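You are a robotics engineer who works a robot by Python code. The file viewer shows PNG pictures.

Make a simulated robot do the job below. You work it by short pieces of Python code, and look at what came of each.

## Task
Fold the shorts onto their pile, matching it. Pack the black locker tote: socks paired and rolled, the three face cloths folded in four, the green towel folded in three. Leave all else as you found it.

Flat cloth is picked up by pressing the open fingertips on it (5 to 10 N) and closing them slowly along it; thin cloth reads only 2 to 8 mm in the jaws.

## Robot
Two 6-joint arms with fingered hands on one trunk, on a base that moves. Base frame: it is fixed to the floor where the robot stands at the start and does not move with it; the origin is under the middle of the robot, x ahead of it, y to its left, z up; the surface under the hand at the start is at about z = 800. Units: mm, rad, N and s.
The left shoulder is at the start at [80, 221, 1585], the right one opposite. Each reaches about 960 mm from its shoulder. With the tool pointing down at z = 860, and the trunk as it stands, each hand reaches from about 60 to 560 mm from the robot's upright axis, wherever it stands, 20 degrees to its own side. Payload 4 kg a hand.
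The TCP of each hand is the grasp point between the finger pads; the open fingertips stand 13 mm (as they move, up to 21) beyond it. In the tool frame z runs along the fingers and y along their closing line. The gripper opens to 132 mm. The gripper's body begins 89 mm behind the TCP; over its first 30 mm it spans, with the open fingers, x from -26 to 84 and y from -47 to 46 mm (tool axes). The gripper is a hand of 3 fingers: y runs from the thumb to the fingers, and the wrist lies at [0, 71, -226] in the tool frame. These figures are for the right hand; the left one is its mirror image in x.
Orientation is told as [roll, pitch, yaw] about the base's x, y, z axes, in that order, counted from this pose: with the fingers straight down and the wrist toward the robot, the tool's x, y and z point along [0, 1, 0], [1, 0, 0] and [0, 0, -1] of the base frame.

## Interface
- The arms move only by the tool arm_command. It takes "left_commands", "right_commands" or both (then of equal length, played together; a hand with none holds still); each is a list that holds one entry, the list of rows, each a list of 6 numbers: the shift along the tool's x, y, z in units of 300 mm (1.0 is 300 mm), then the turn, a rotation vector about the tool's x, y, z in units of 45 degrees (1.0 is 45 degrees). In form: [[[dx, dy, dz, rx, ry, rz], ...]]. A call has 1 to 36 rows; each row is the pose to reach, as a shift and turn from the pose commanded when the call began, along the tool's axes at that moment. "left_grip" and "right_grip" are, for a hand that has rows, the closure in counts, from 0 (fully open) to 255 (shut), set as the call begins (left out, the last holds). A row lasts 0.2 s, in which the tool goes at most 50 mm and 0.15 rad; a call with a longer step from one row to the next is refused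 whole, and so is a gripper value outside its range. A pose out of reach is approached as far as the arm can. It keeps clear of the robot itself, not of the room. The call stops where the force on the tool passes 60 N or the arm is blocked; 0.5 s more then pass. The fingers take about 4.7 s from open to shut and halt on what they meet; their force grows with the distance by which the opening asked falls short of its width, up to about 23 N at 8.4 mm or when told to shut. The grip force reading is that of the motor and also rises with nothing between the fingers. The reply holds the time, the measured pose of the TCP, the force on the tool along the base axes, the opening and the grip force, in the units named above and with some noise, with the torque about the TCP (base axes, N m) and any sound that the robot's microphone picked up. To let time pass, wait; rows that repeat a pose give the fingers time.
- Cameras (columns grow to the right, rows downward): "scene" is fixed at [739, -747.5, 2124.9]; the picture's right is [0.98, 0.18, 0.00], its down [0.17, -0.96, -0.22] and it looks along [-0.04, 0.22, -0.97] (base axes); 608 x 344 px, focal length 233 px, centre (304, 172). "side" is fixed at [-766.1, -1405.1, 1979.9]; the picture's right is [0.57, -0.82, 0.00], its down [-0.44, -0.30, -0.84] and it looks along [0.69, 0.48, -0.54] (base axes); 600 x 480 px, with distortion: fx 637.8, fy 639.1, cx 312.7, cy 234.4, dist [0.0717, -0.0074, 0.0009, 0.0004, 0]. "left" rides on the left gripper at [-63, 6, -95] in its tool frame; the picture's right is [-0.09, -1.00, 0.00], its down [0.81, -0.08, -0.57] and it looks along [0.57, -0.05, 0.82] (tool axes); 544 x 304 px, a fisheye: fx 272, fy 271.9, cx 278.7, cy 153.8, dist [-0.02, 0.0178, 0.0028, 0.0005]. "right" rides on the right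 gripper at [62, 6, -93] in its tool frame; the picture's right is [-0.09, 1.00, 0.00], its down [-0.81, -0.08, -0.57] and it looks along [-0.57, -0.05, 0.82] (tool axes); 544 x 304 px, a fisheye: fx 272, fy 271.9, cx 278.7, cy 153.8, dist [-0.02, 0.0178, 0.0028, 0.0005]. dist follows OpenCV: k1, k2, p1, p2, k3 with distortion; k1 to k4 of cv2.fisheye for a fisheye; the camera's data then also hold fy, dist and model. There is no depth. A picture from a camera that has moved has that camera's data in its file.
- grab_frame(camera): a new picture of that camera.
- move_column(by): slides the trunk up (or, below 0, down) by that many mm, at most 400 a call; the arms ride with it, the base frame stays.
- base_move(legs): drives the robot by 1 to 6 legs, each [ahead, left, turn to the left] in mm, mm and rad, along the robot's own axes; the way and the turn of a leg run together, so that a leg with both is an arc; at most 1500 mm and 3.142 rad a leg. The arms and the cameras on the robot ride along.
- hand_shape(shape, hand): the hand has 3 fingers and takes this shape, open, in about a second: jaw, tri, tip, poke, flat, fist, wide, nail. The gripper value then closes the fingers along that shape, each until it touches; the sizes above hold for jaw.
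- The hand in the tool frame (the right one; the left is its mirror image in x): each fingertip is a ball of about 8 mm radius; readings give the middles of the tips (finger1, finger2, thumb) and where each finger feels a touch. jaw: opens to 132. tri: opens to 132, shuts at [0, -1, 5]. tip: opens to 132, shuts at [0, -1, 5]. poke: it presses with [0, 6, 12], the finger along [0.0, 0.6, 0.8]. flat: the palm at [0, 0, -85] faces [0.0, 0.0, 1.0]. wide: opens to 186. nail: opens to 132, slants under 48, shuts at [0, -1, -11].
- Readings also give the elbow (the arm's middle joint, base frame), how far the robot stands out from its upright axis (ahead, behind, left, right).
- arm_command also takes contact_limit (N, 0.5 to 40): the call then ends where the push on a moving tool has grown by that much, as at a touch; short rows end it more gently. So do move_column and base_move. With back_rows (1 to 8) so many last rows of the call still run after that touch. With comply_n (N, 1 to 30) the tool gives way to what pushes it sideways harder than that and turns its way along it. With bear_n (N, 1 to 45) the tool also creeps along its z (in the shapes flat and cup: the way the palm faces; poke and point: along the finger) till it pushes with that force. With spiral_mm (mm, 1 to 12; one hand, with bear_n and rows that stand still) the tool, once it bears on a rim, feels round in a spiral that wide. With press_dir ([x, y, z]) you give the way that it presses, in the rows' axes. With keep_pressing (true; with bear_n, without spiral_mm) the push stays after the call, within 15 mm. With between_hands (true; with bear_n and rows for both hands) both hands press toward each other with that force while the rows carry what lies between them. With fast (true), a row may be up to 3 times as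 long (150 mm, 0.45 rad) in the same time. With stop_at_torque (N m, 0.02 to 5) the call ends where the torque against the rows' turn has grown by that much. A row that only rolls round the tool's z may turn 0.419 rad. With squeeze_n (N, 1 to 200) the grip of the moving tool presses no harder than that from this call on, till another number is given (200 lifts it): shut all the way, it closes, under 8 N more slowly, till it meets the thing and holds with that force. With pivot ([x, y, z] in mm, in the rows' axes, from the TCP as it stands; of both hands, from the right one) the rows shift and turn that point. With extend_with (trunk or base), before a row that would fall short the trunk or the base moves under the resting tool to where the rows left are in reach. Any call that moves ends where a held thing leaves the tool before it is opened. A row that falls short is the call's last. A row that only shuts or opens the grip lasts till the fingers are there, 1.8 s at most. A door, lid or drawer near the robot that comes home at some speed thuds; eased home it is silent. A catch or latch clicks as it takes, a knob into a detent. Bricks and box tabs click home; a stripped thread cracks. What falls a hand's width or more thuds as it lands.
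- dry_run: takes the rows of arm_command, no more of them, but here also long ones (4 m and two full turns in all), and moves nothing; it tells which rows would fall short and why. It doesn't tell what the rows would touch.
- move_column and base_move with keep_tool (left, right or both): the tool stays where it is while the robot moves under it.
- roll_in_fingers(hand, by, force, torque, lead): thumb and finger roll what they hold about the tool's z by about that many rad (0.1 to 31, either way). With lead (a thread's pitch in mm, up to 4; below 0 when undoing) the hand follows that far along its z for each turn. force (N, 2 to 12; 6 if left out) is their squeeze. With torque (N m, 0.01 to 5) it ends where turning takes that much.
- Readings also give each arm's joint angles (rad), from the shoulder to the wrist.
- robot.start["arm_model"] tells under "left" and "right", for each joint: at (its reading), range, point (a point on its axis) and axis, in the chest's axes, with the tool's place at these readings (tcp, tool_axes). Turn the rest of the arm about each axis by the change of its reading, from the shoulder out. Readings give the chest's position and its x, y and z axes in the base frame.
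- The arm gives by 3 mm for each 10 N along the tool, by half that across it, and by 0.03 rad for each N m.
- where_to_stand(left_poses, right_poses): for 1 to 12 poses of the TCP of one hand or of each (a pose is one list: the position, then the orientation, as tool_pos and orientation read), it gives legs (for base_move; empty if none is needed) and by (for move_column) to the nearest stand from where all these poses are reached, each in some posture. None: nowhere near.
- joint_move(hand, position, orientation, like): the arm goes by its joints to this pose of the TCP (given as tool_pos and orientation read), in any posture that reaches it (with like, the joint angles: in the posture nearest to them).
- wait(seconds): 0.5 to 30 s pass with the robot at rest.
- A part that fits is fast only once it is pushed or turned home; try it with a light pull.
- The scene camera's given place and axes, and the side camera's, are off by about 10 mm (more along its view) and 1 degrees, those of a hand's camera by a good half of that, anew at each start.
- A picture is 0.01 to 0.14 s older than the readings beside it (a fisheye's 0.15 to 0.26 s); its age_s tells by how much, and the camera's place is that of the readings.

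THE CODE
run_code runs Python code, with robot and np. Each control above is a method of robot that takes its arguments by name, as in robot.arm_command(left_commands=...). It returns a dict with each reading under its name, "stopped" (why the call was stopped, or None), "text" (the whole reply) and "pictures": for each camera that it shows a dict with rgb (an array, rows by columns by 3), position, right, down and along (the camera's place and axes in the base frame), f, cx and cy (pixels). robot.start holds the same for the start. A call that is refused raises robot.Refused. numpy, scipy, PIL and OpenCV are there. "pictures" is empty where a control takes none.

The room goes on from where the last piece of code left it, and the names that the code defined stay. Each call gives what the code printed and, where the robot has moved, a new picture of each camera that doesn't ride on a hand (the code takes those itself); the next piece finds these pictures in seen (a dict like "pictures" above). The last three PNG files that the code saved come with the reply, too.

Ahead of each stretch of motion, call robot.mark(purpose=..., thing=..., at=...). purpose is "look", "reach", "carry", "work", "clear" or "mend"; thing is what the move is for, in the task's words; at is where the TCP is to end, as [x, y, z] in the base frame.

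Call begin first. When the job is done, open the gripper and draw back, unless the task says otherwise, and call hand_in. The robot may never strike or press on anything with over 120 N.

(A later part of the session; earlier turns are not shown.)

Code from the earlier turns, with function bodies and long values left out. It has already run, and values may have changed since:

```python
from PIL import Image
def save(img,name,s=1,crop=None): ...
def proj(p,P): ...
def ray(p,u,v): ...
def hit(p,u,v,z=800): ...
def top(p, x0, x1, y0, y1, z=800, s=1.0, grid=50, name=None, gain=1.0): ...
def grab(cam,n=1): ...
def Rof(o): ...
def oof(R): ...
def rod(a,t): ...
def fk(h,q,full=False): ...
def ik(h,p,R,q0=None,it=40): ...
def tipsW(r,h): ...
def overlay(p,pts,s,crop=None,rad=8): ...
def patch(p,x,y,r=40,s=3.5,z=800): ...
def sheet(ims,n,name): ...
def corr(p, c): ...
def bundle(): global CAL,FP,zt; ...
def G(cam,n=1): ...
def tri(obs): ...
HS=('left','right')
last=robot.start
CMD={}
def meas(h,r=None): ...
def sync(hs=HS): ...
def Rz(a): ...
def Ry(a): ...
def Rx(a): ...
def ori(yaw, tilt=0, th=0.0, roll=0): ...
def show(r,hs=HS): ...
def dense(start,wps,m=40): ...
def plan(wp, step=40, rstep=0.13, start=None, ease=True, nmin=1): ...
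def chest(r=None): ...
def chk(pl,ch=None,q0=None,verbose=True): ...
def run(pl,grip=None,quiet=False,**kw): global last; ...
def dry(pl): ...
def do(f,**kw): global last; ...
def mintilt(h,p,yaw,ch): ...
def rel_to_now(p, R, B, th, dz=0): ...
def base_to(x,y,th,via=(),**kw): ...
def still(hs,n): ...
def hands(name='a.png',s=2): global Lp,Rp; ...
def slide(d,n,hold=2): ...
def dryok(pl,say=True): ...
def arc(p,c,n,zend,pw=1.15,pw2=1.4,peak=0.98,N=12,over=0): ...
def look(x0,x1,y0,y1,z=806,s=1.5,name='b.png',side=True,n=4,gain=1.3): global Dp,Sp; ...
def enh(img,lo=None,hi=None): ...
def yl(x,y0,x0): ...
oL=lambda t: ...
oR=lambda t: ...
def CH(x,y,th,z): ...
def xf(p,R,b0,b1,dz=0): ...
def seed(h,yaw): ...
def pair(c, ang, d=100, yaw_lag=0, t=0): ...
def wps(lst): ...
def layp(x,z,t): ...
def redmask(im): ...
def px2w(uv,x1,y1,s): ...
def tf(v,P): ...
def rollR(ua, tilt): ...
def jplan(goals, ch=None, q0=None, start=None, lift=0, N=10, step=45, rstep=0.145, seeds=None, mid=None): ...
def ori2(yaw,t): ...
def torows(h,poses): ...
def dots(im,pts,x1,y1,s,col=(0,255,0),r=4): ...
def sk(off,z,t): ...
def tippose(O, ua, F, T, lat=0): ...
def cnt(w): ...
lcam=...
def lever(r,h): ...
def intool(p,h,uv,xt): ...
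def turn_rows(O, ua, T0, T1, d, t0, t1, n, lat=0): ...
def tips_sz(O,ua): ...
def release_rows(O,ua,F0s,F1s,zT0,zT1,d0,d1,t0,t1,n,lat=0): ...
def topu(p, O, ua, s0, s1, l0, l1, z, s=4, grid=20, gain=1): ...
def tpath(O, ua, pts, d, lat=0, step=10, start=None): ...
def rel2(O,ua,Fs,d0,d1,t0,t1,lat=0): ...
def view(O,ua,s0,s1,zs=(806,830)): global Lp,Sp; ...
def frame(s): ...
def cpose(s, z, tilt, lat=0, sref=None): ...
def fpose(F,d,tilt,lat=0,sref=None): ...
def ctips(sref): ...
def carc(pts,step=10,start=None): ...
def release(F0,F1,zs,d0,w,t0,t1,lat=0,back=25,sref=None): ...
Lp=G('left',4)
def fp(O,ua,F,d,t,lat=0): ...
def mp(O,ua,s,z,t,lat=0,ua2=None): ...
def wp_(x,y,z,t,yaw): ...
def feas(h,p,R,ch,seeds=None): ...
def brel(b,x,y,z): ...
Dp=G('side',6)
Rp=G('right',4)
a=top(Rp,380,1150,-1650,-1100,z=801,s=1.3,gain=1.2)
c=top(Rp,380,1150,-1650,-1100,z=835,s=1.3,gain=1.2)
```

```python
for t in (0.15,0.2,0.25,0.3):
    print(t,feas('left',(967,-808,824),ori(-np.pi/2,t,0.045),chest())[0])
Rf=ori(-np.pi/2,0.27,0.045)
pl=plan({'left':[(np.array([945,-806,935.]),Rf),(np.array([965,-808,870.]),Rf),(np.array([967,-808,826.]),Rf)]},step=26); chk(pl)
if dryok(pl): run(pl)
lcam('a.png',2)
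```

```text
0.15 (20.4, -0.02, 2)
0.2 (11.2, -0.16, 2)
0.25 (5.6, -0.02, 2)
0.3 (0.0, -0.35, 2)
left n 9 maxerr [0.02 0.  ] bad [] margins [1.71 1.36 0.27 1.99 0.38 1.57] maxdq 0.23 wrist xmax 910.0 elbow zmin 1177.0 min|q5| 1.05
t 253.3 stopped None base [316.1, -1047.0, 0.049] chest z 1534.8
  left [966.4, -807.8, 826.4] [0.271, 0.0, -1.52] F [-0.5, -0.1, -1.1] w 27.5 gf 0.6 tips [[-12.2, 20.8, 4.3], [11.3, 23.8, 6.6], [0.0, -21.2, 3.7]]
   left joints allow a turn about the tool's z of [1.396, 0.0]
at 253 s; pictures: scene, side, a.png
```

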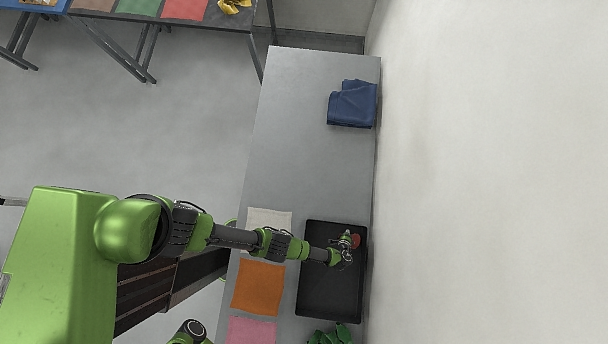

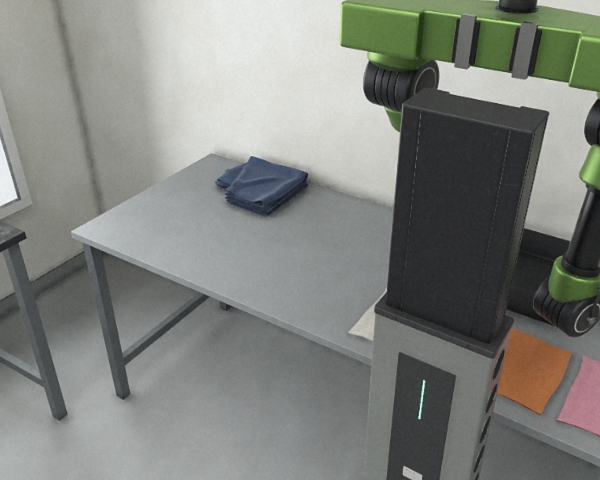

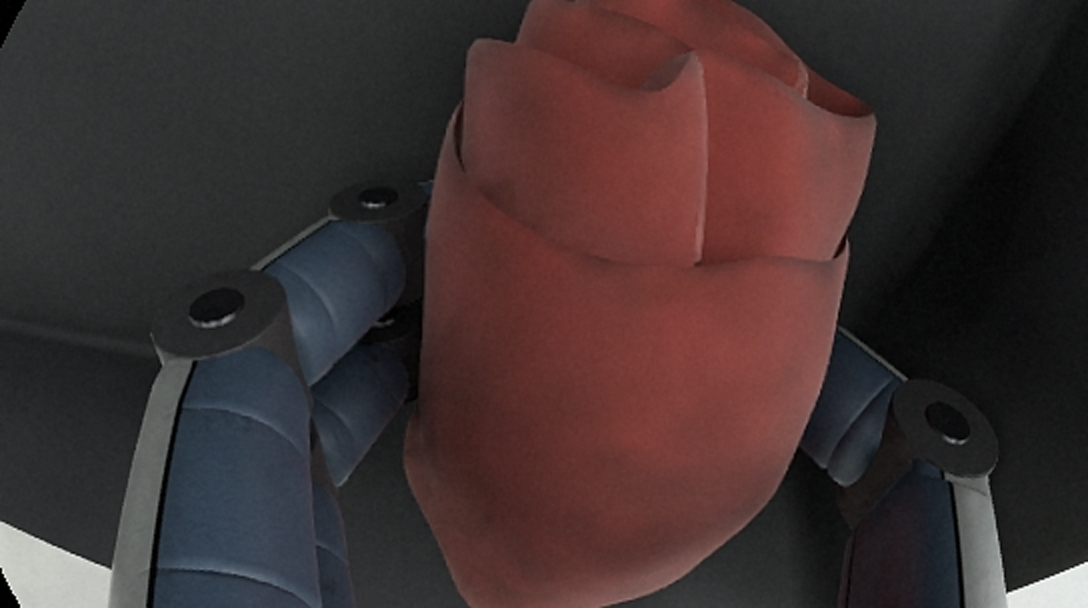

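```python
robot.mark(purpose='clear',thing='socks',at=[900,-808,960])
run(slide({'left':(0,0,-3)},3,hold=10),grip={'left':cnt(108)})
lcam('a.png',2)
```

```text
t 256.0 stopped None base [316.1, -1047.0, 0.049] chest z 1534.8
  left [966.8, -807.6, 823.2] [0.271, -0.002, -1.52] F [-0.5, 0.1, -0.8] w 107.9 gf 0.0 tips [[-12.1, 61.6, 5.1], [11.8, 61.5, 5.2], [0.2, -62.6, 3.8]]
   left_mean force [-0.6, 0.15, -0.75]
   right_mean force [-0.01, -1.18, -0.6]
   left joints allow a turn about the tool's z of [1.396, 0.0]
at 256 s; pictures: scene, side, a.png
```

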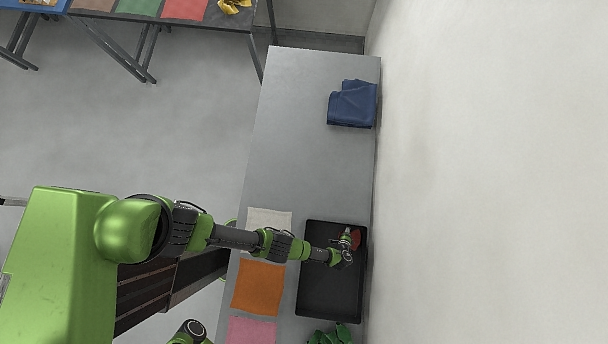

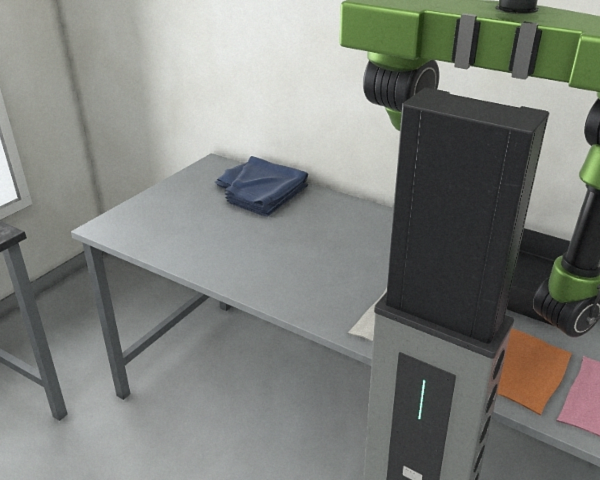

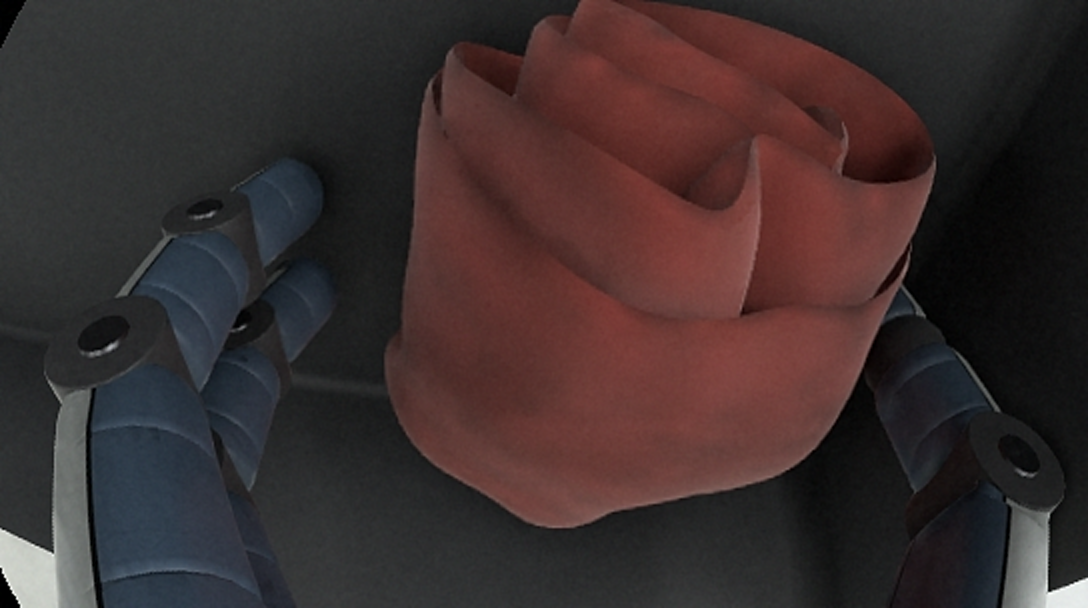

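```python
p0,R0=CMD['left']
pl=plan({'left':[(p0+[-1,7,6],R0),(p0+[-8,8,35],R0),(p0+[-20,6,80],R0)]},step=10); chk(pl)
if dryok(pl): run(pl)
lcam('a.png',2)
```

```text
left n 10 maxerr [0.02 0.  ] bad [] margins [1.72 1.5  0.29 1.99 0.63 1.8 ] maxdq 0.19 wrist xmax 910.0 elbow zmin 1199.0 min|q5| 1.05
t 258.6 stopped None base [316.1, -1047.0, 0.049] chest z 1534.8
  left [946.2, -801.4, 903.9] [0.27, -0.002, -1.529] F [-0.7, -0.1, -1.5] w 107.9 gf 0.1 tips [[-12.1, 61.6, 5.1], [11.8, 61.5, 5.2], [0.2, -62.6, 3.8]]
   left joints allow a turn about the tool's z of [1.396, -4.538]
at 259 s; pictures: scene, side, a.png
```

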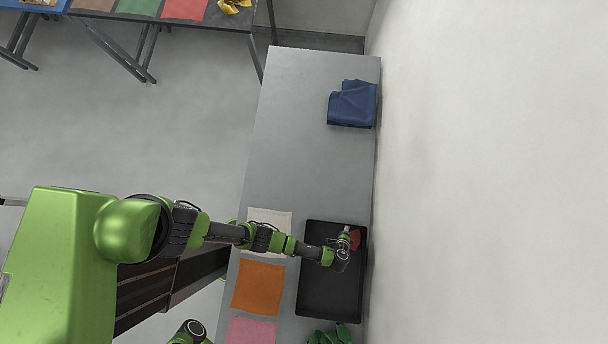

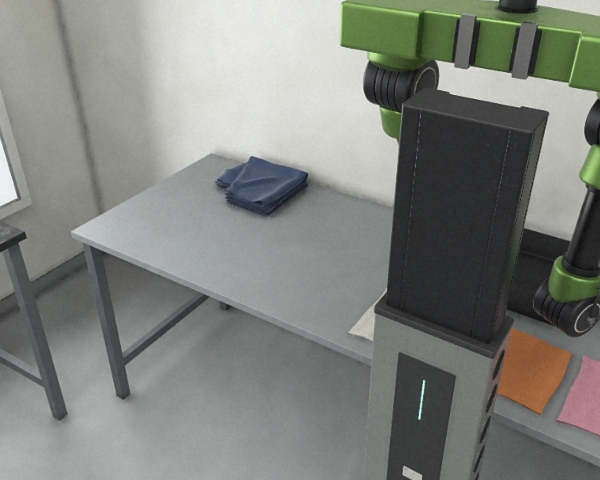

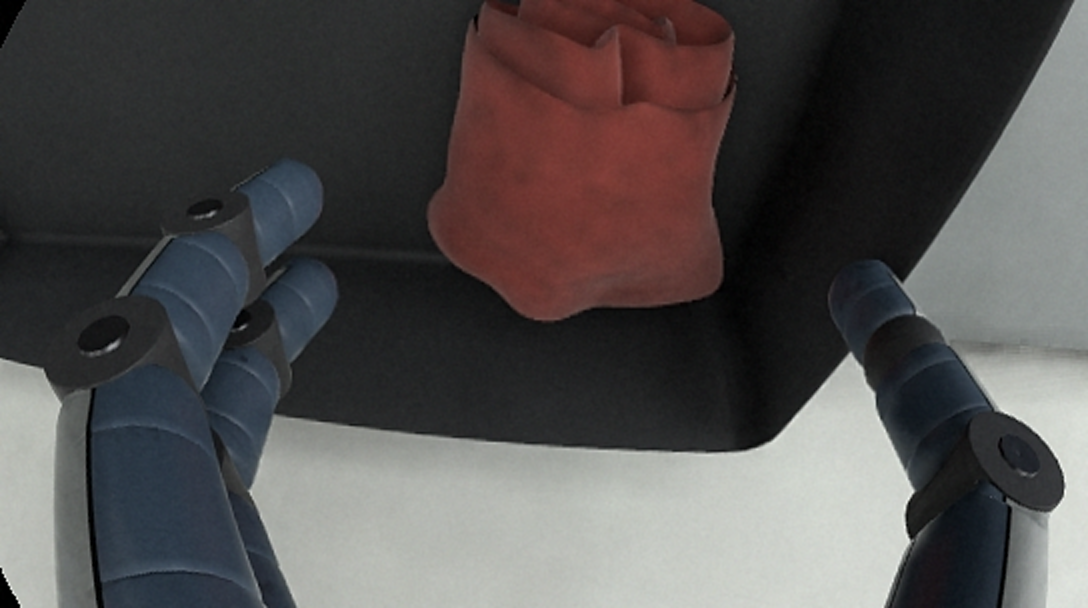

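```python
S0=corr(robot.start['pictures']['scene'],CAL['scene']); D0=corr(robot.start['pictures']['side'],CAL['side'])
a=top(S0,350,720,-1400,-670,z=803,s=2,gain=1.0); c=top(D0,350,720,-1400,-670,z=803,s=2,gain=1.0)
Image.fromarray(np.vstack([a,c])).save('b.png')
def tl(yaw,tx=0,ty=0,th=0.0):
    # fingers tilted ahead by tx and to the left by ty
    return ori(yaw,tx,th,ty)
for cz in (1535,1570,1600):
    ch=CH(0,0,0,cz); print('chest',cz)
    for D in (260,320,380):
        print('  pinch1 D',D,[(y,feas('left',(D,y,816),ori(0),ch)[0][:2]) for y in (-40,30,100,240)],' lay',[(y,feas('left',(D-20,y,822),ori(0,0.75),ch)[0][:2]) for y in (-40,100,240)])
    print('  pinch2',[((D,y),feas('left',(D,y,816),ori(np.pi/2),ch)[0][:2]) for D in (280,360) for y in (-140,0,140)])
    print('  over rim',[((D,y),feas('left',(D,y,1020),ori(np.pi/2,0.1,0,0.4),ch)[0][:2]) for D in (450,550) for y in (0,140,220)])
    print('  in tote',[((D,y),feas('left',(D,y,826),ori(np.pi/2,0,0,0.75),ch)[0][:2]) for D in (550,600,650) for y in (-30,110,250)])
```

```text
chest 1535
  pinch1 D 260 [(-40, (0.0, -0.18)), (30, (0.0, -0.11)), (100, (0.0, -0.05)), (240, (2.6, -0.0))]  lay [(-40, (0.0, -0.54)), (100, (0.0, -0.59)), (240, (0.0, -0.43))]
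  pinch1 D 320 [(-40, (0.0, -0.16)), (30, (0.0, -0.08)), (100, (0.0, -0.02)), (240, (8.4, -0.0))]  lay [(-40, (0.0, -0.72)), (100, (0.0, -0.68)), (240, (0.0, -0.57))]
  pinch1 D 380 [(-40, (0.0, -0.18)), (30, (0.0, -0.09)), (100, (0.0, -0.03)), (240, (4.2, -0.0))]  lay [(-40, (0.0, -0.72)), (100, (0.0, -0.77)), (240, (0.0, -0.71))]
  pinch2 [((280, -140), (0.0, -0.75)), ((280, 0), (0.0, -0.87)), ((280, 140), (0.0, -0.69)), ((360, -140), (0.0, -0.95)), ((360, 0), (0.0, -0.93)), ((360, 140), (0.0, -0.64))]
  over rim [((450, 0), (0.0, -0.32)), ((450, 140), (0.0, -0.22)), ((450, 220), (0.0, -0.16)), ((550, 0), (0.0, -0.39)), ((550, 140), (0.0, -0.27)), ((550, 220), (0.0, -0.21))]
  in tote [((550, -30), (55.5, -0.01)), ((550, 110), (0.0, -0.23)), ((550, 250), (0.0, -0.74)), ((600, -30), (87.4, -0.0)), ((600, 110), (36.6, -0.0)), ((600, 250), (14.2, -0.47)), ((650, -30), (120.9, -0.0)), ((650, 110), (72.3, -0.0)), ((650, 250), (46.4, -0.0))]
chest 1570
  pinch1 D 260 [(-40, (0.0, -0.29)), (30, (0.0, -0.21)), (100, (0.0, -0.15)), (240, (0.0, -0.1))]  lay [(-40, (0.0, -0.54)), (100, (0.0, -0.64)), (240, (0.0, -0.49))]
  pinch1 D 320 [(-40, (0.0, -0.28)), (30, (0.0, -0.19)), (100, (0.0, -0.13)), (240, (0.0, -0.09))]  lay [(-40, (0.0, -0.74)), (100, (0.0, -0.72)), (240, (0.0, -0.61))]
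  pinch1 D 380 [(-40, (0.0, -0.33)), (30, (0.0, -0.22)), (100, (0.0, -0.15)), (240, (0.0, -0.11))]  lay [(-40, (0.0, -0.83)), (100, (0.0, -0.84)), (240, (0.0, -0.75))]
  pinch2 [((280, -140), (0.0, -0.84)), ((280, 0), (0.0, -0.91)), ((280, 140), (0.0, -0.76)), ((360, -140), (0.0, -0.95)), ((360, 0), (0.0, -1.01)), ((360, 140), (0.0, -0.72))]
  over rim [((450, 0), (0.0, -0.42)), ((450, 140), (0.0, -0.32)), ((450, 220), (0.0, -0.26)), ((550, 0), (0.0, -0.48)), ((550, 140), (0.0, -0.36)), ((550, 220), (0.0, -0.3))]
  in tote [((550, -30), (77.3, -0.05)), ((550, 110), (27.1, -0.0)), ((550, 250), (0.0, -0.37)), ((600, -30), (109.4, -0.0)), ((600, 110), (60.0, -0.0)), ((600, 250), (30.7, -0.16)), ((650, -30), (143.7, -0.4)), ((650, 110), (99.2, -0.47)), ((650, 250), (69.6, -0.0))]
chest 1600
  pinch1 D 260 [(-40, (0.0, -0.39)), (30, (0.0, -0.31)), (100, (0.0, -0.24)), (240, (0.0, -0.19))]  lay [(-40, (0.0, -0.54)), (100, (0.0, -0.69)), (240, (0.0, -0.54))]
  pinch1 D 320 [(-40, (0.0, -0.4)), (30, (0.0, -0.3)), (100, (0.0, -0.23)), (240, (0.0, -0.19))]  lay [(-40, (0.0, -0.74)), (100, (0.0, -0.77)), (240, (0.0, -0.66))]
  pinch1 D 380 [(-40, (3.1, -0.26)), (30, (0.0, -0.36)), (100, (0.0, -0.28)), (240, (0.0, -0.23))]  lay [(-40, (0.0, -0.91)), (100, (0.0, -0.88)), (240, (0.0, -0.8))]
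  pinch2 [((280, -140), (0.0, -0.91)), ((280, 0), (0.0, -0.96)), ((280, 140), (0.0, -0.83)), ((360, -140), (0.0, -0.74)), ((360, 0), (0.0, -1.08)), ((360, 140), (0.0, -0.8))]
  over rim [((450, 0), (0.0, -0.5)), ((450, 140), (0.0, -0.4)), ((450, 220), (0.0, -0.34)), ((550, 0), (0.0, -0.57)), ((550, 140), (0.0, -0.44)), ((550, 220), (0.0, -0.38))]
  in tote [((550, -30), (98.8, -0.0)), ((550, 110), (45.9, -0.14)), ((550, 250), (22.1, -0.0)), ((600, -30), (133.5, -0.57)), ((600, 110), (80.8, -0.0)), ((600, 250), (55.2, -0.0)), ((650, -30), (162.6, -0.4)), ((650, 110), (116.2, -0.4)), ((650, 250), (94.0, -0.45))]
at 259 s; pictures: b.png
```

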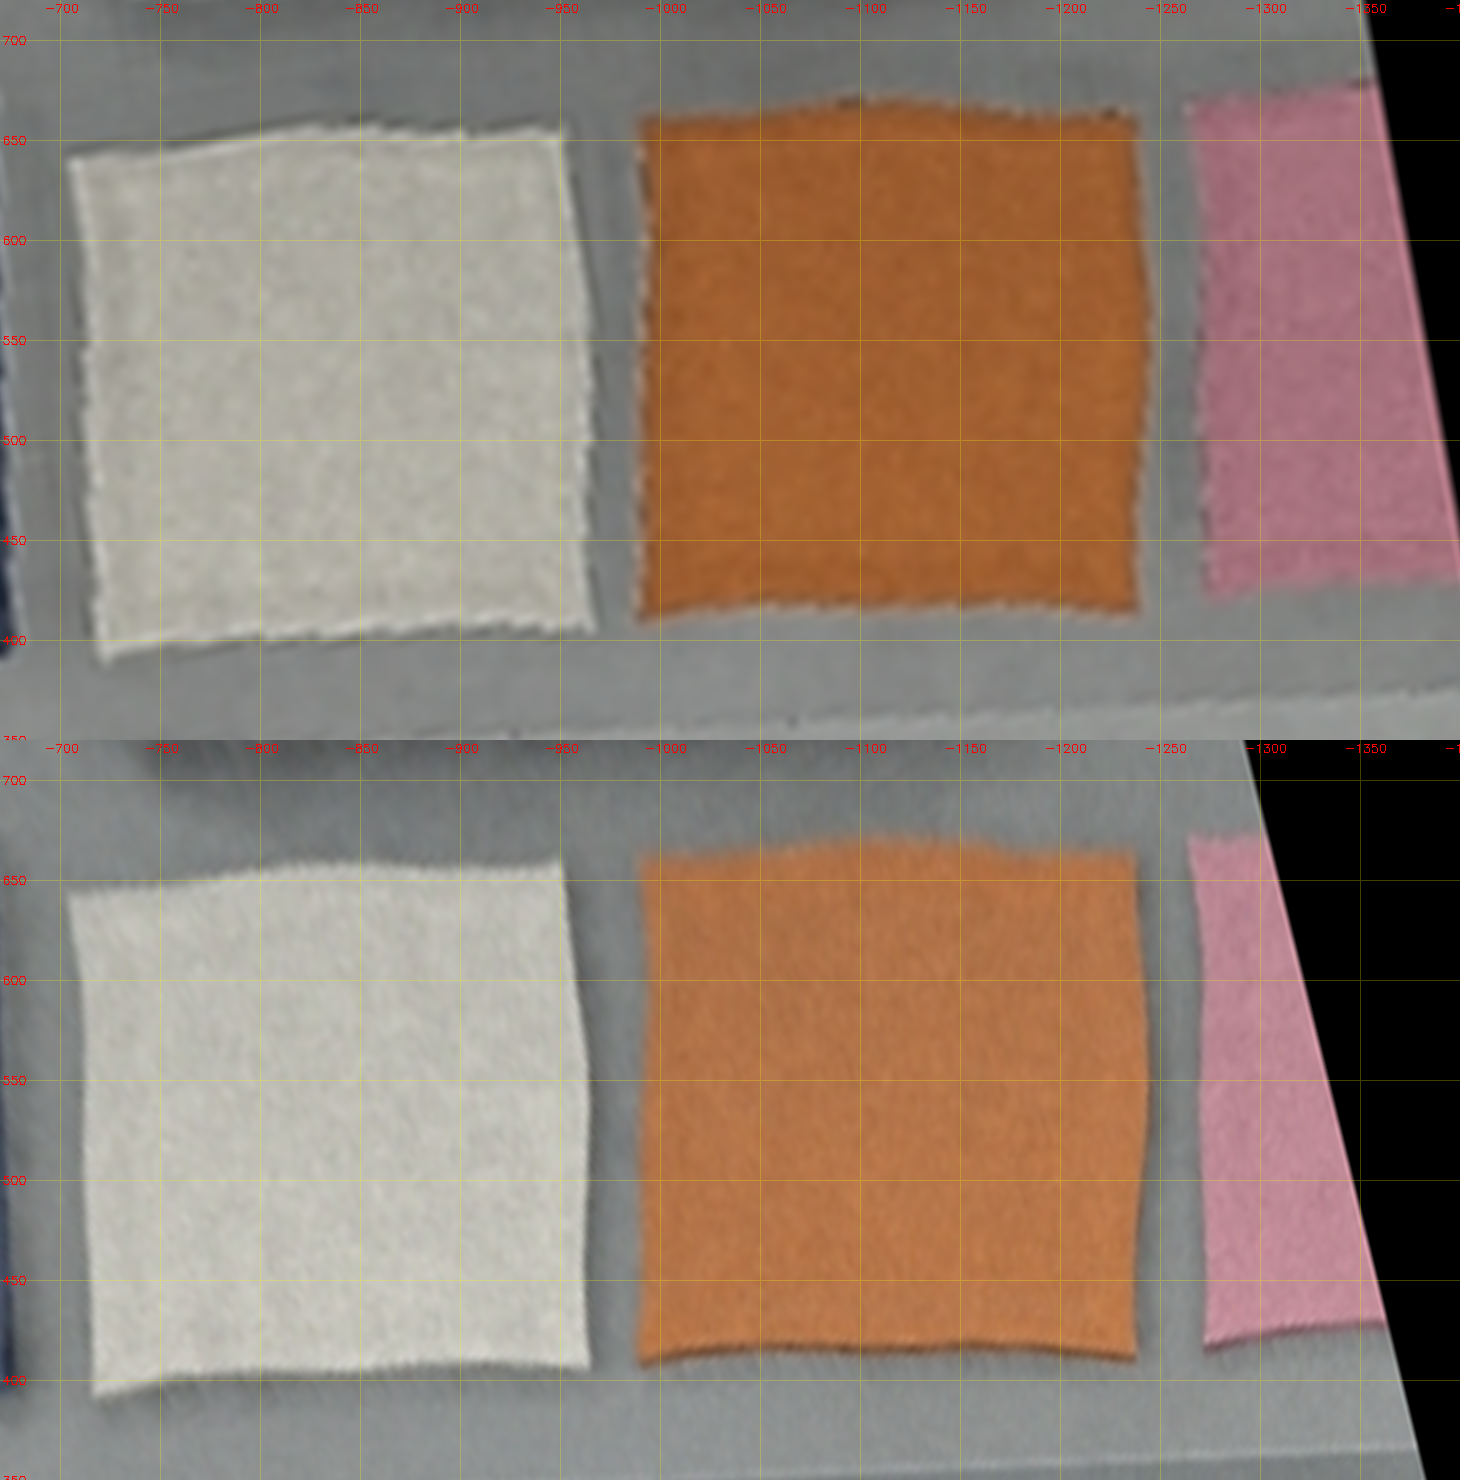

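```python
def pr2(c,ang,z,t=0,d=97,dx=0):
    # two pinches on a line through c across the robot, closing lines along ang
    n=np.array([np.cos(ang),np.sin(ang),0]); u=np.array([-n[1],n[0],0]); c=np.r_[c[:2],z]+n*dx
    return {'left':(c+u*d,ori(0,t,ang)),'right':(c-u*d,ori(0,t,ang))}
cW=np.array([525.7,-838.]); aW=0.055
for bx,by,cz in [(270,-965,1535),(270,-965,1548),(280,-950,1540),(280,-940,1535),(285,-930,1535)]:
    ch=CH(bx,by,0.045,cz); print(bx,by,cz)
    for nm,g in [('pinch',pr2(cW,aW,814)),('pre',pr2(cW,aW,860,0.2)),('top',pr2(cW,aW,925,0.5,dx=70)),('end',pr2(cW,aW,822,0.75,dx=-30))]:
        print('  ',nm,[feas(h,*g[h],ch)[0] for h in HS])
    print('   tote',[feas('left',p,ori(np.pi/2,0,0.045,r),ch)[0] for p,r in [((806,-755,935),0.5),((812,-848,826),0.7)]])
```

```text
270 -965 1535
   pinch [(1.0, -0.0, 4), (0.0, -0.16, 4)]
   pre [(0.0, -0.07, 4), (0.0, -0.18, 4)]
   top [(0.0, -0.2, 4), (0.0, -0.2, 4)]
   end [(0.0, -0.41, 1), (0.0, -0.53, 0)]
   tote [(0.0, -0.41, 4), (0.0, -0.38, 2)]
270 -965 1548
   pinch [(0.0, -0.04, 4), (0.0, -0.2, 4)]
   pre [(0.0, -0.11, 4), (0.0, -0.22, 4)]
   top [(0.0, -0.24, 4), (0.0, -0.24, 4)]
   end [(0.0, -0.43, 1), (0.0, -0.53, 0)]
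   tote [(0.0, -0.45, 4), (5.3, -0.2, 2)]
280 -950 1540
   pinch [(0.0, -0.02, 4), (0.0, -0.16, 4)]
   pre [(0.0, -0.1, 4), (0.0, -0.19, 4)]
   top [(0.0, -0.23, 4), (0.0, -0.22, 4)]
   end [(0.0, -0.4, 1), (0.0, -0.5, 0)]
   tote [(0.0, -0.42, 4), (0.0, -0.35, 2)]
280 -940 1535
   pinch [(0.0, -0.01, 4), (0.0, -0.14, 4)]
   pre [(0.0, -0.09, 4), (0.0, -0.18, 4)]
   top [(0.0, -0.21, 4), (0.0, -0.2, 4)]
   end [(0.0, -0.41, 1), (0.0, -0.5, 0)]
   tote [(0.0, -0.41, 4), (0.0, -0.36, 2)]
285 -930 1535
   pinch [(0.0, -0.02, 4), (0.0, -0.14, 4)]
   pre [(0.0, -0.1, 4), (0.0, -0.18, 4)]
   top [(0.0, -0.22, 4), (0.0, -0.21, 4)]
   end [(0.0, -0.41, 1), (0.0, -0.49, 0)]
   tote [(0.0, -0.41, 4), (0.0, -0.36, 2)]
at 259 s; pictures: none, as the robot has not moved
```

```python
b=np.array(last['robot x, y, heading'],float); b1=np.array([285,-930,0.045])
g=pr2(cW,aW,878,0.28)
g0={h:xf(*g[h],b1,b) for h in HS}
print(g0)
pl=plan({'left':[(np.array([905,-808,955.]),ori(-1.35,0.35,0.045)),(np.array([720,-835,955.]),ori(-0.65,0.45,0.045)),g0['left']],
         'right':[(np.array([715,-1310,1005.]),ori2(0.58,0.62)),(np.array([640,-1180,960.]),ori2(0.3,0.52)),g0['right']]},step=42)
chk(pl)
robot.mark(purpose='reach',thing='white face cloth',at=[float(v) for v in pr2(cW,aW,815)['left'][0]])
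if dryok(pl): run(pl,grip={'left':cnt(50),'right':cnt(50)})
```

```text
{'left': (array([ 550.7103951, -857.2067181,  878.       ]), array([[-0.05896578,  0.95938321,  0.27587479],
       [ 0.99826   ,  0.05666938,  0.01629553],
       [ 0.        ,  0.27635565, -0.96105544]])), 'right': (array([  562.14975567, -1050.86915904,   878.        ]), array([[-0.05896578,  0.95938321,  0.27587479],
       [ 0.99826   ,  0.05666938,  0.01629553],
       [ 0.        ,  0.27635565, -0.96105544]]))}
left n 14 maxerr [1.91 0.01] bad [] margins [1.6  0.6  0.52 2.13 0.   1.81] maxdq 0.21 wrist xmax 886.0 elbow zmin 1158.0 min|q5| 1.45
right n 14 maxerr [0.02 0.  ] bad [] margins [0.99 0.65 0.34 2.54 0.07 1.91] maxdq 0.22 wrist xmax 672.0 elbow zmin 1161.0 min|q5| 1.8
arms apart min 194 at 13
t 262.8 stopped None base [316.1, -1047.0, 0.049] chest z 1534.8
  left [549.8, -857.1, 877.8] [0.0, -0.278, 0.056] F [-0.5, 0.0, -0.9] w 50.0 gf 0.1 tips [[-12.0, 33.3, 5.0], [11.3, 32.7, 4.8], [0.4, -33.5, 4.4]]
  right [562.4, -1051.1, 877.8] [-0.002, -0.279, 0.061] F [0.3, -0.8, 0.0] w 49.8 gf 0.0 tips [[12.1, 33.0, 4.4], [-12.4, 33.4, 5.1], [0.0, -33.9, 3.9]]
   left joints allow a turn about the tool's z of [3.316, -1.222]
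   right joints allow a turn about the tool's z of [1.745, -0.524]
at 263 s; pictures: scene, side
```

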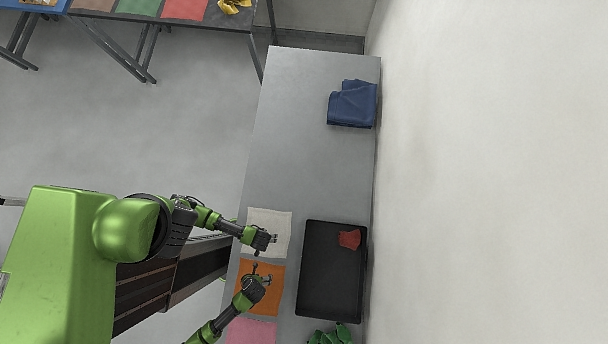

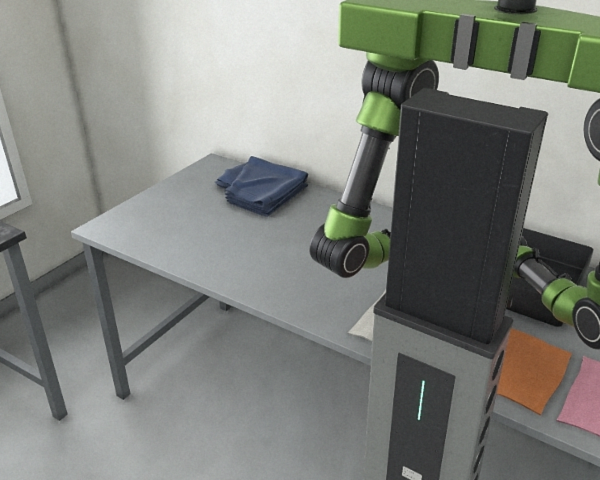

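```python
base_to(*b1)
def htop(x0,x1,y0,y1,z=803,s=2,name='b.png',gain=1.0,grid=25):
    global Lp,Rp
    Lp=G('left',2);Rp=G('right',2)
    Image.fromarray(np.hstack([top(p,x0,x1,y0,y1,z=z,s=s,grid=grid,gain=gain) for p in (Lp,Rp)])).save(name)
htop(370,690,-1000,-680,s=2.3)
```

```text
t 264.6 stopped None base [289.6, -927.8, 0.048] chest z 1534.8
  left [518.4, -736.2, 877.2] [-0.002, -0.279, 0.058] F [-0.4, -0.7, -1.2] w 50.0 gf 0.1 tips [[-12.0, 33.3, 5.0], [11.3, 32.7, 4.8], [0.4, -33.5, 4.4]]
  right [531.3, -930.0, 877.8] [-0.003, -0.279, 0.061] F [1.1, -0.5, -1.0] w 49.8 gf 0.0 tips [[12.1, 33.0, 4.4], [-12.4, 33.4, 5.1], [0.0, -33.9, 3.9]]
at 265 s; pictures: scene, side, b.png
```

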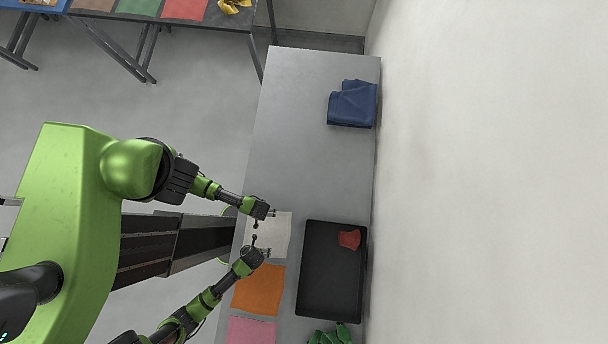

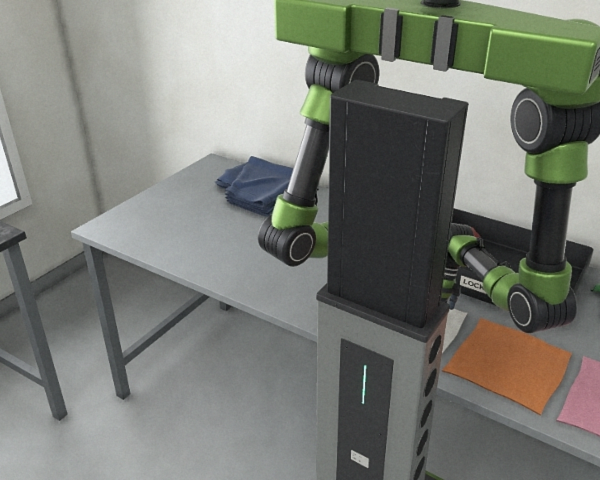

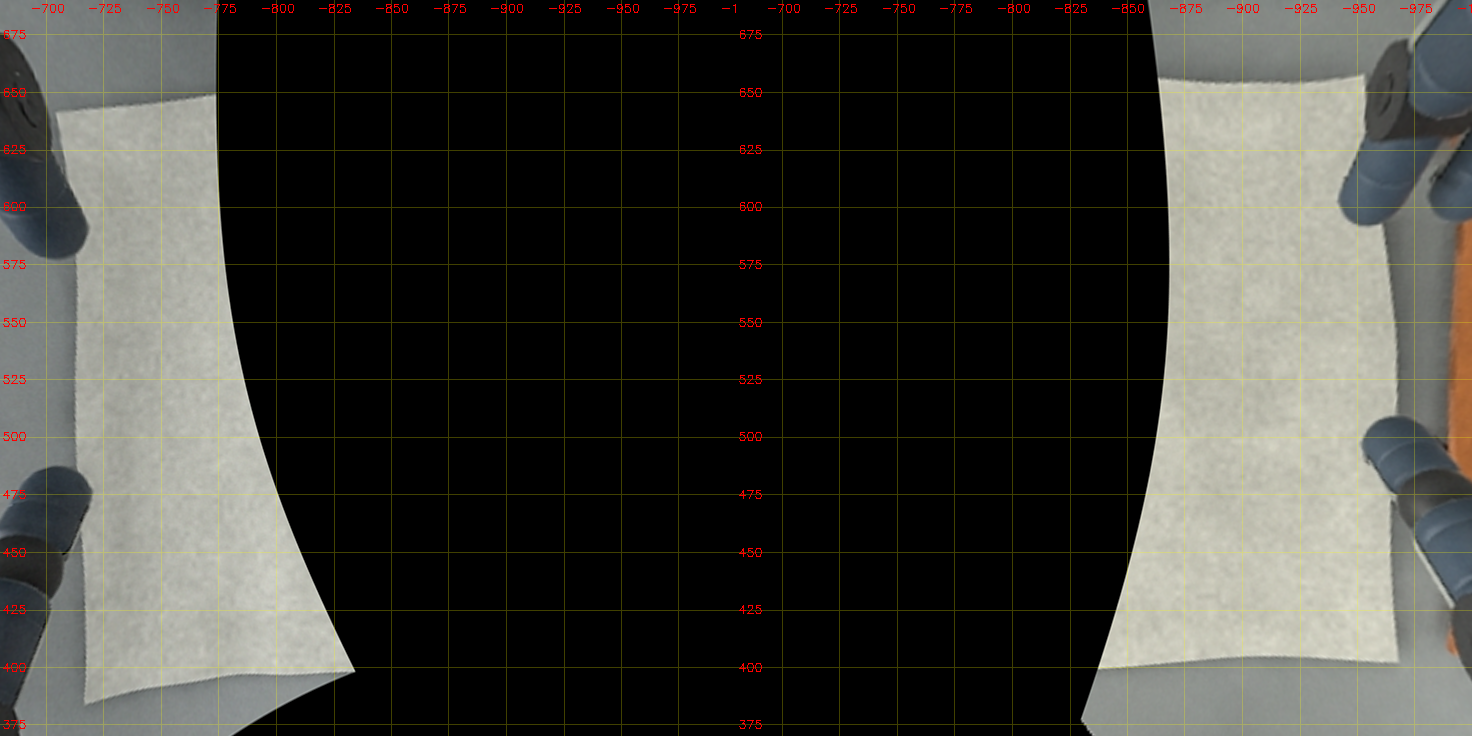

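```python
cW=np.array([524.3,-840.]); aW=0.059
pl=plan(wps([pr2(cW,aW,845,0.12),pr2(cW,aW,821,0)]),step=20); chk(pl)
if dryok(pl):
    run(pl,quiet=True); F0={h:np.array(last[h+'_wrist_force']) for h in HS}; M0={h:np.array(last[h+'_ft_torque']) for h in HS}; print(F0,M0)
    run(still(HS,5),bear_n=8)
    for h in HS: print(h,last[h+'_ft_torque'],lever(last,h))
```

```text
left n 4 maxerr [0.01 0.  ] bad [] margins [1.62 0.64 0.62 2.71 0.   2.73] maxdq 0.12 wrist xmax 589.0 elbow zmin 1167.0 min|q5| 1.88
right n 4 maxerr [0.01 0.  ] bad [] margins [1.03 0.87 0.78 2.41 0.12 2.14] maxdq 0.12 wrist xmax 601.0 elbow zmin 1159.0 min|q5| 1.81
arms apart min 194 at 0
{'left': array([-0.4,  0.3, -0.1]), 'right': array([ 1. , -0.2,  0.4])} {'left': array([-0.01, -0.06,  0.  ]), 'right': array([0.05, 0.14, 0.01])}
t 267.5 stopped None base [289.7, -928.1, 0.048] chest z 1534.9
  left [519.5, -745.1, 816.2] [0.005, -0.003, 0.056] F [-0.6, 1.2, 8.2] w 50.5 gf 0.0 tips [[-12.0, 33.3, 5.0], [11.3, 32.7, 4.8], [0.4, -33.5, 4.4]]
  right [530.8, -938.7, 816.1] [0.003, -0.005, 0.059] F [1.7, -1.8, 8.7] w 50.4 gf 0.2 tips [[12.1, 33.0, 4.4], [-12.4, 33.4, 5.1], [0.0, -33.9, 3.9]]
   left_mean force [-0.55, 0.61, 4.48]
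   right_mean force [1.33, -1.0, 5.35]
   left joints allow a turn about the tool's z of [3.142, -2.618]
   right joints allow a turn about the tool's z of [2.094, -0.524]
left [-0.03, -0.26, -0.02] [31.70731707 -3.65853659  0.        ]
right [0.04, 0.11, 0.0] [-12.64367816   4.59770115   0.        ]
at 268 s; pictures: scene, side
```

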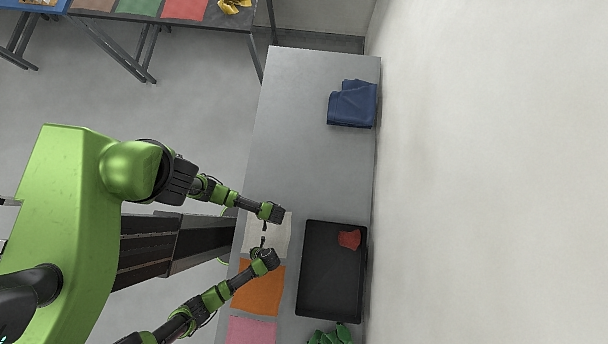

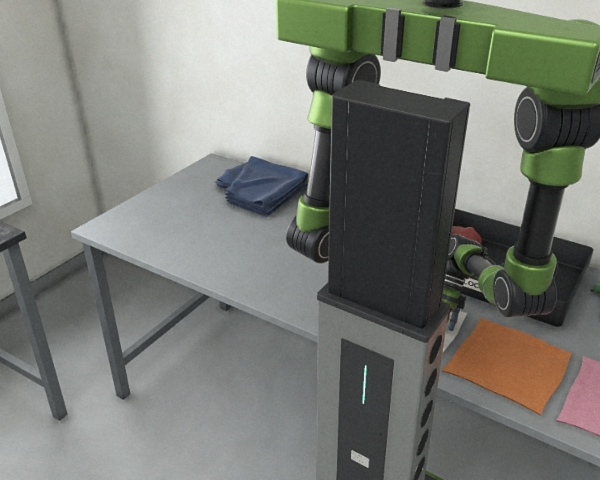

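```python
robot.mark(purpose='work',thing='white face cloth',at=[float(v) for v in pr2(cW,aW,822,0.75,dx=-35)['left'][0]])
run(still(HS,5),grip={'left':255,'right':255},bear_n=9,squeeze_n=200)
hands(s=1.6)
```

```text
t 271.3 stopped None base [289.7, -928.1, 0.048] chest z 1535.0
  left [519.5, -745.5, 815.7] [0.004, -0.003, 0.056] F [0.2, -1.6, 8.6] w 3.2 gf 22.8 tips [[-11.9, 9.9, 4.1], [11.9, 10.1, 5.3], [-0.2, -7.3, 3.3]]
  right [531.2, -937.8, 815.6] [0.003, -0.003, 0.059] F [-0.1, 2.1, 8.8] w 5.2 gf 22.8 tips [[12.2, 10.2, 3.8], [-12.1, 9.3, 4.9], [0.5, -10.1, 2.9]]
   left_mean force [0.06, -1.06, 7.0]
   right_mean force [-0.18, 1.82, 7.5]
   left joints allow a turn about the tool's z of [3.142, -2.618]
   right joints allow a turn about the tool's z of [2.094, -0.698]
at 271 s; pictures: scene, side, a.png
```

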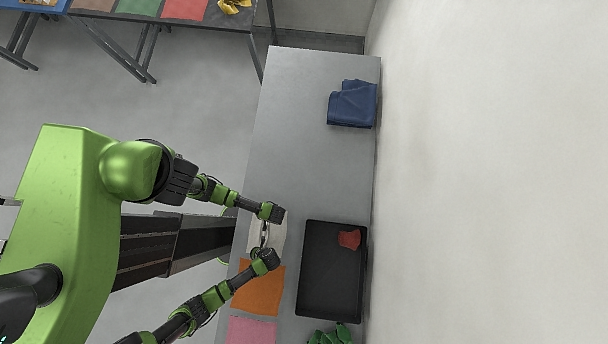

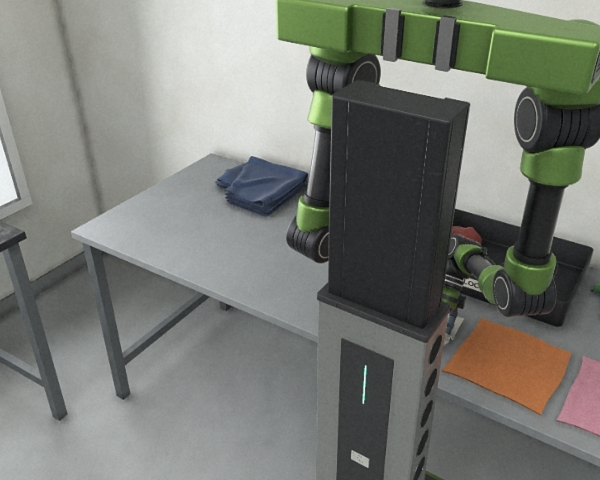

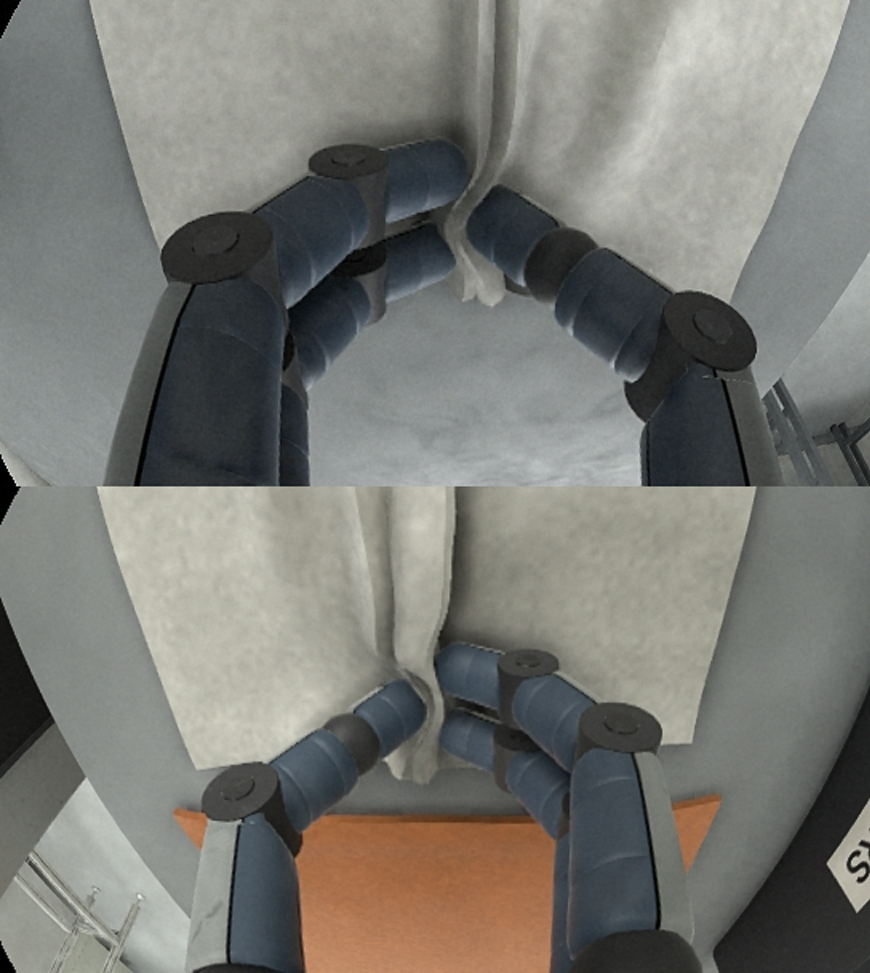

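```python
up=[pr2(cW,aW,850,0.18,dx=8),pr2(cW,aW,895,0.4,dx=38),pr2(cW,aW,926,0.52,dx=82)]
pl=plan(wps(up),step=22); chk(pl)
if dryok(pl): run(pl)
hands(s=1.6)
Dp=G('side',4); uv=proj(Dp,np.array([[600,-900,880.]]))[0]
save(Dp['rgb'],'c.png',6,crop=(int(uv[0])-60,int(uv[1])-60,int(uv[0])+60,int(uv[1])+60))
```

```text
left n 8 maxerr [0.01 0.  ] bad [] margins [1.61 0.63 0.48 2.72 0.05 2.72] maxdq 0.12 wrist xmax 578.0 elbow zmin 1171.0 min|q5| 1.77
right n 8 maxerr [0.01 0.  ] bad [] margins [1.03 0.86 0.63 2.44 0.15 2.15] maxdq 0.12 wrist xmax 590.0 elbow zmin 1159.0 min|q5| 1.78
arms apart min 193 at 0
t 273.5 stopped None base [289.7, -928.1, 0.048] chest z 1534.8
  left [600.7, -738.4, 925.9] [0.005, -0.522, 0.052] F [-0.9, -3.8, -2.4] w 3.4 gf 23.3 tips [[-12.1, 9.2, 5.5], [11.9, 10.1, 5.3], [0.0, -6.7, 3.5]]
  right [611.7, -932.8, 925.7] [0.007, -0.522, 0.058] F [-0.3, 2.1, -0.9] w 4.8 gf 23.0 tips [[11.5, 8.6, 4.2], [-11.9, 9.9, 6.2], [-0.2, -9.6, 3.0]]
   left joints allow a turn about the tool's z of [3.491, -2.618]
   right joints allow a turn about the tool's z of [1.745, -0.698]
at 274 s; pictures: scene, side, a.png, c.png
```

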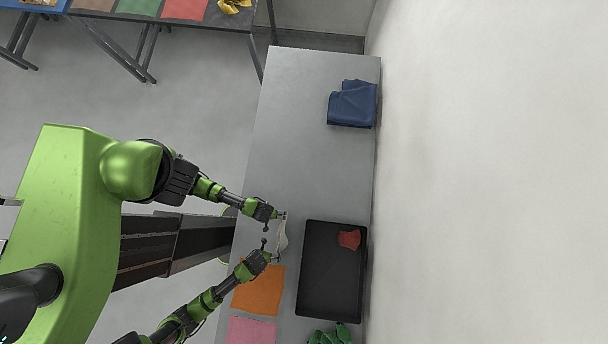

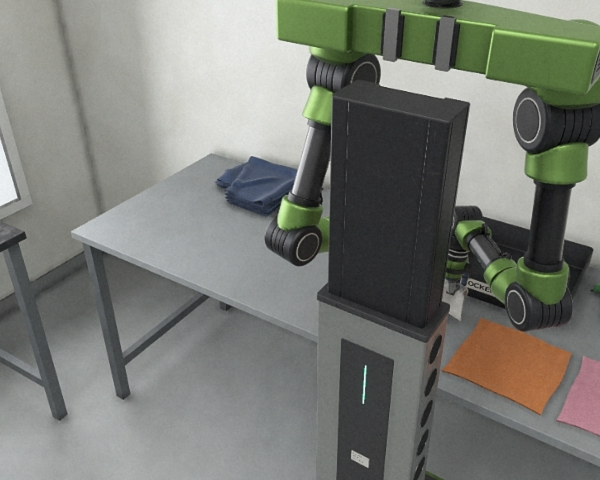

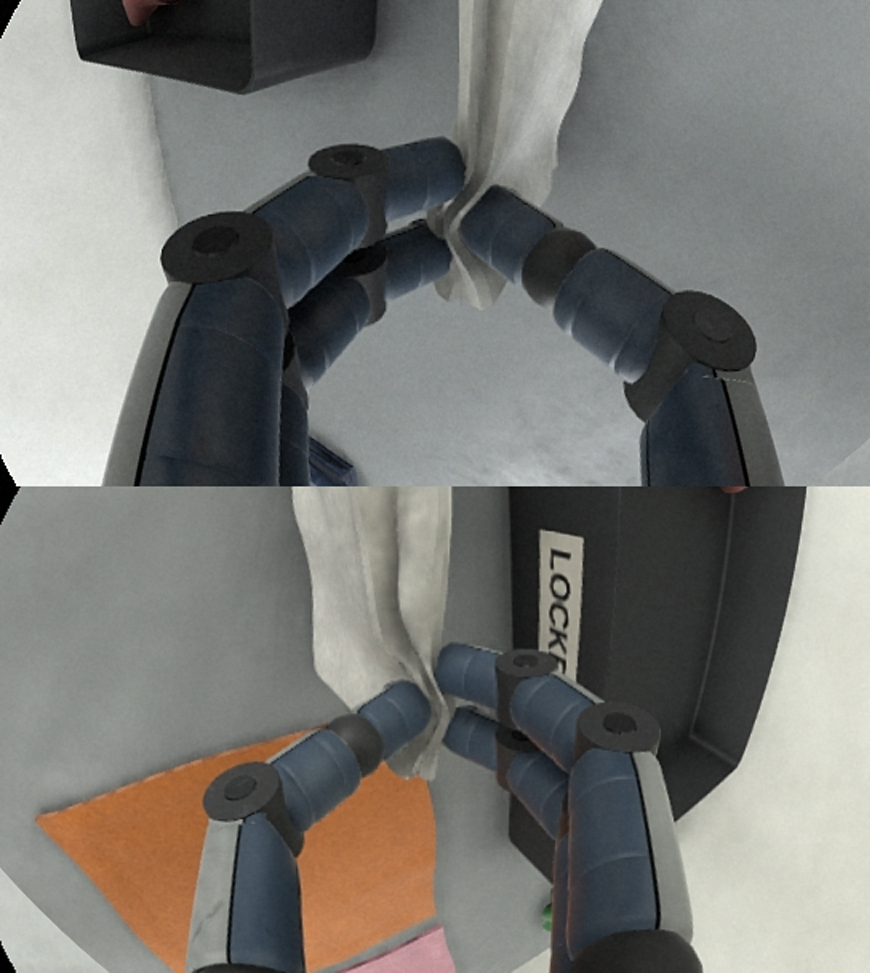

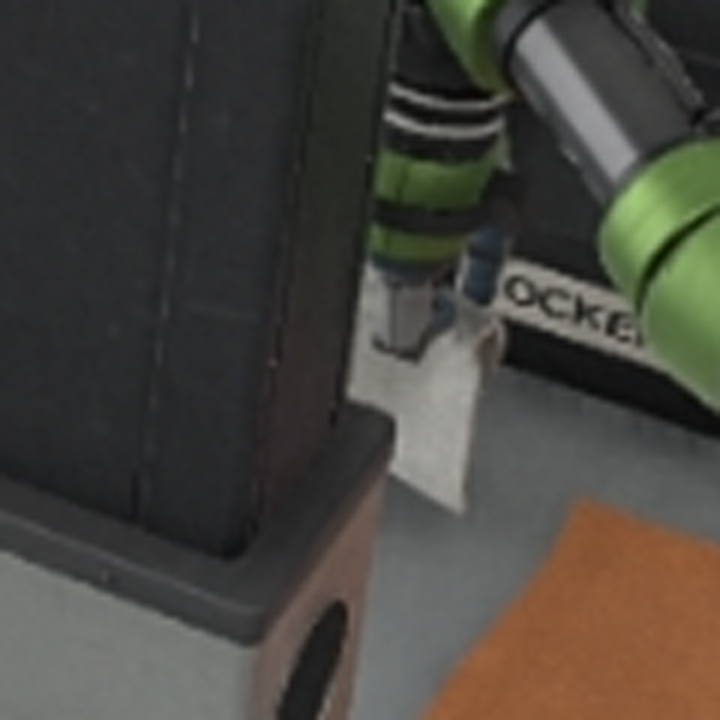

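```python
dn=[pr2(cW,aW,912,0.55,d=96,dx=74),pr2(cW,aW,866,0.66,d=96,dx=22),pr2(cW,aW,826,0.75,d=96,dx=-28),pr2(cW,aW,821,0.75,d=96.5,dx=-38)]
pl=plan(wps(dn),step=18); chk(pl)
if dryok(pl): run(pl)
hands(s=1.6)
htop(420,680,-1000,-680,z=806,s=2.3)
```

```text
left n 10 maxerr [0.01 0.  ] bad [] margins [0.69 0.41 0.49 2.81 0.3  1.78] maxdq 0.28 wrist xmax 541.0 elbow zmin 1190.0 min|q5| 1.05
right n 10 maxerr [0.01 0.  ] bad [] margins [0.41 0.74 0.65 2.74 0.27 1.54] maxdq 0.11 wrist xmax 552.0 elbow zmin 1165.0 min|q5| 1.25
arms apart min 192 at 1
t 278.1 stopped None base [289.7, -928.1, 0.048] chest z 1534.8
  left [480.4, -745.6, 820.7] [0.002, -0.747, 0.059] F [-0.1, -3.3, -2.0] w 3.5 gf 22.8 tips [[-12.1, 9.2, 5.5], [12.2, 11.1, 4.6], [0.3, -5.7, 1.8]]
  right [491.4, -939.0, 820.5] [-0.002, -0.747, 0.059] F [-0.2, 0.7, -0.8] w 4.9 gf 22.5 tips [[11.7, 10.1, 4.3], [-11.9, 9.9, 6.2], [-0.2, -7.5, 2.6]]
   left joints allow a turn about the tool's z of [1.571, -0.698]
   right joints allow a turn about the tool's z of [1.047, -1.571]
at 278 s; pictures: scene, side, a.png, b.png
```

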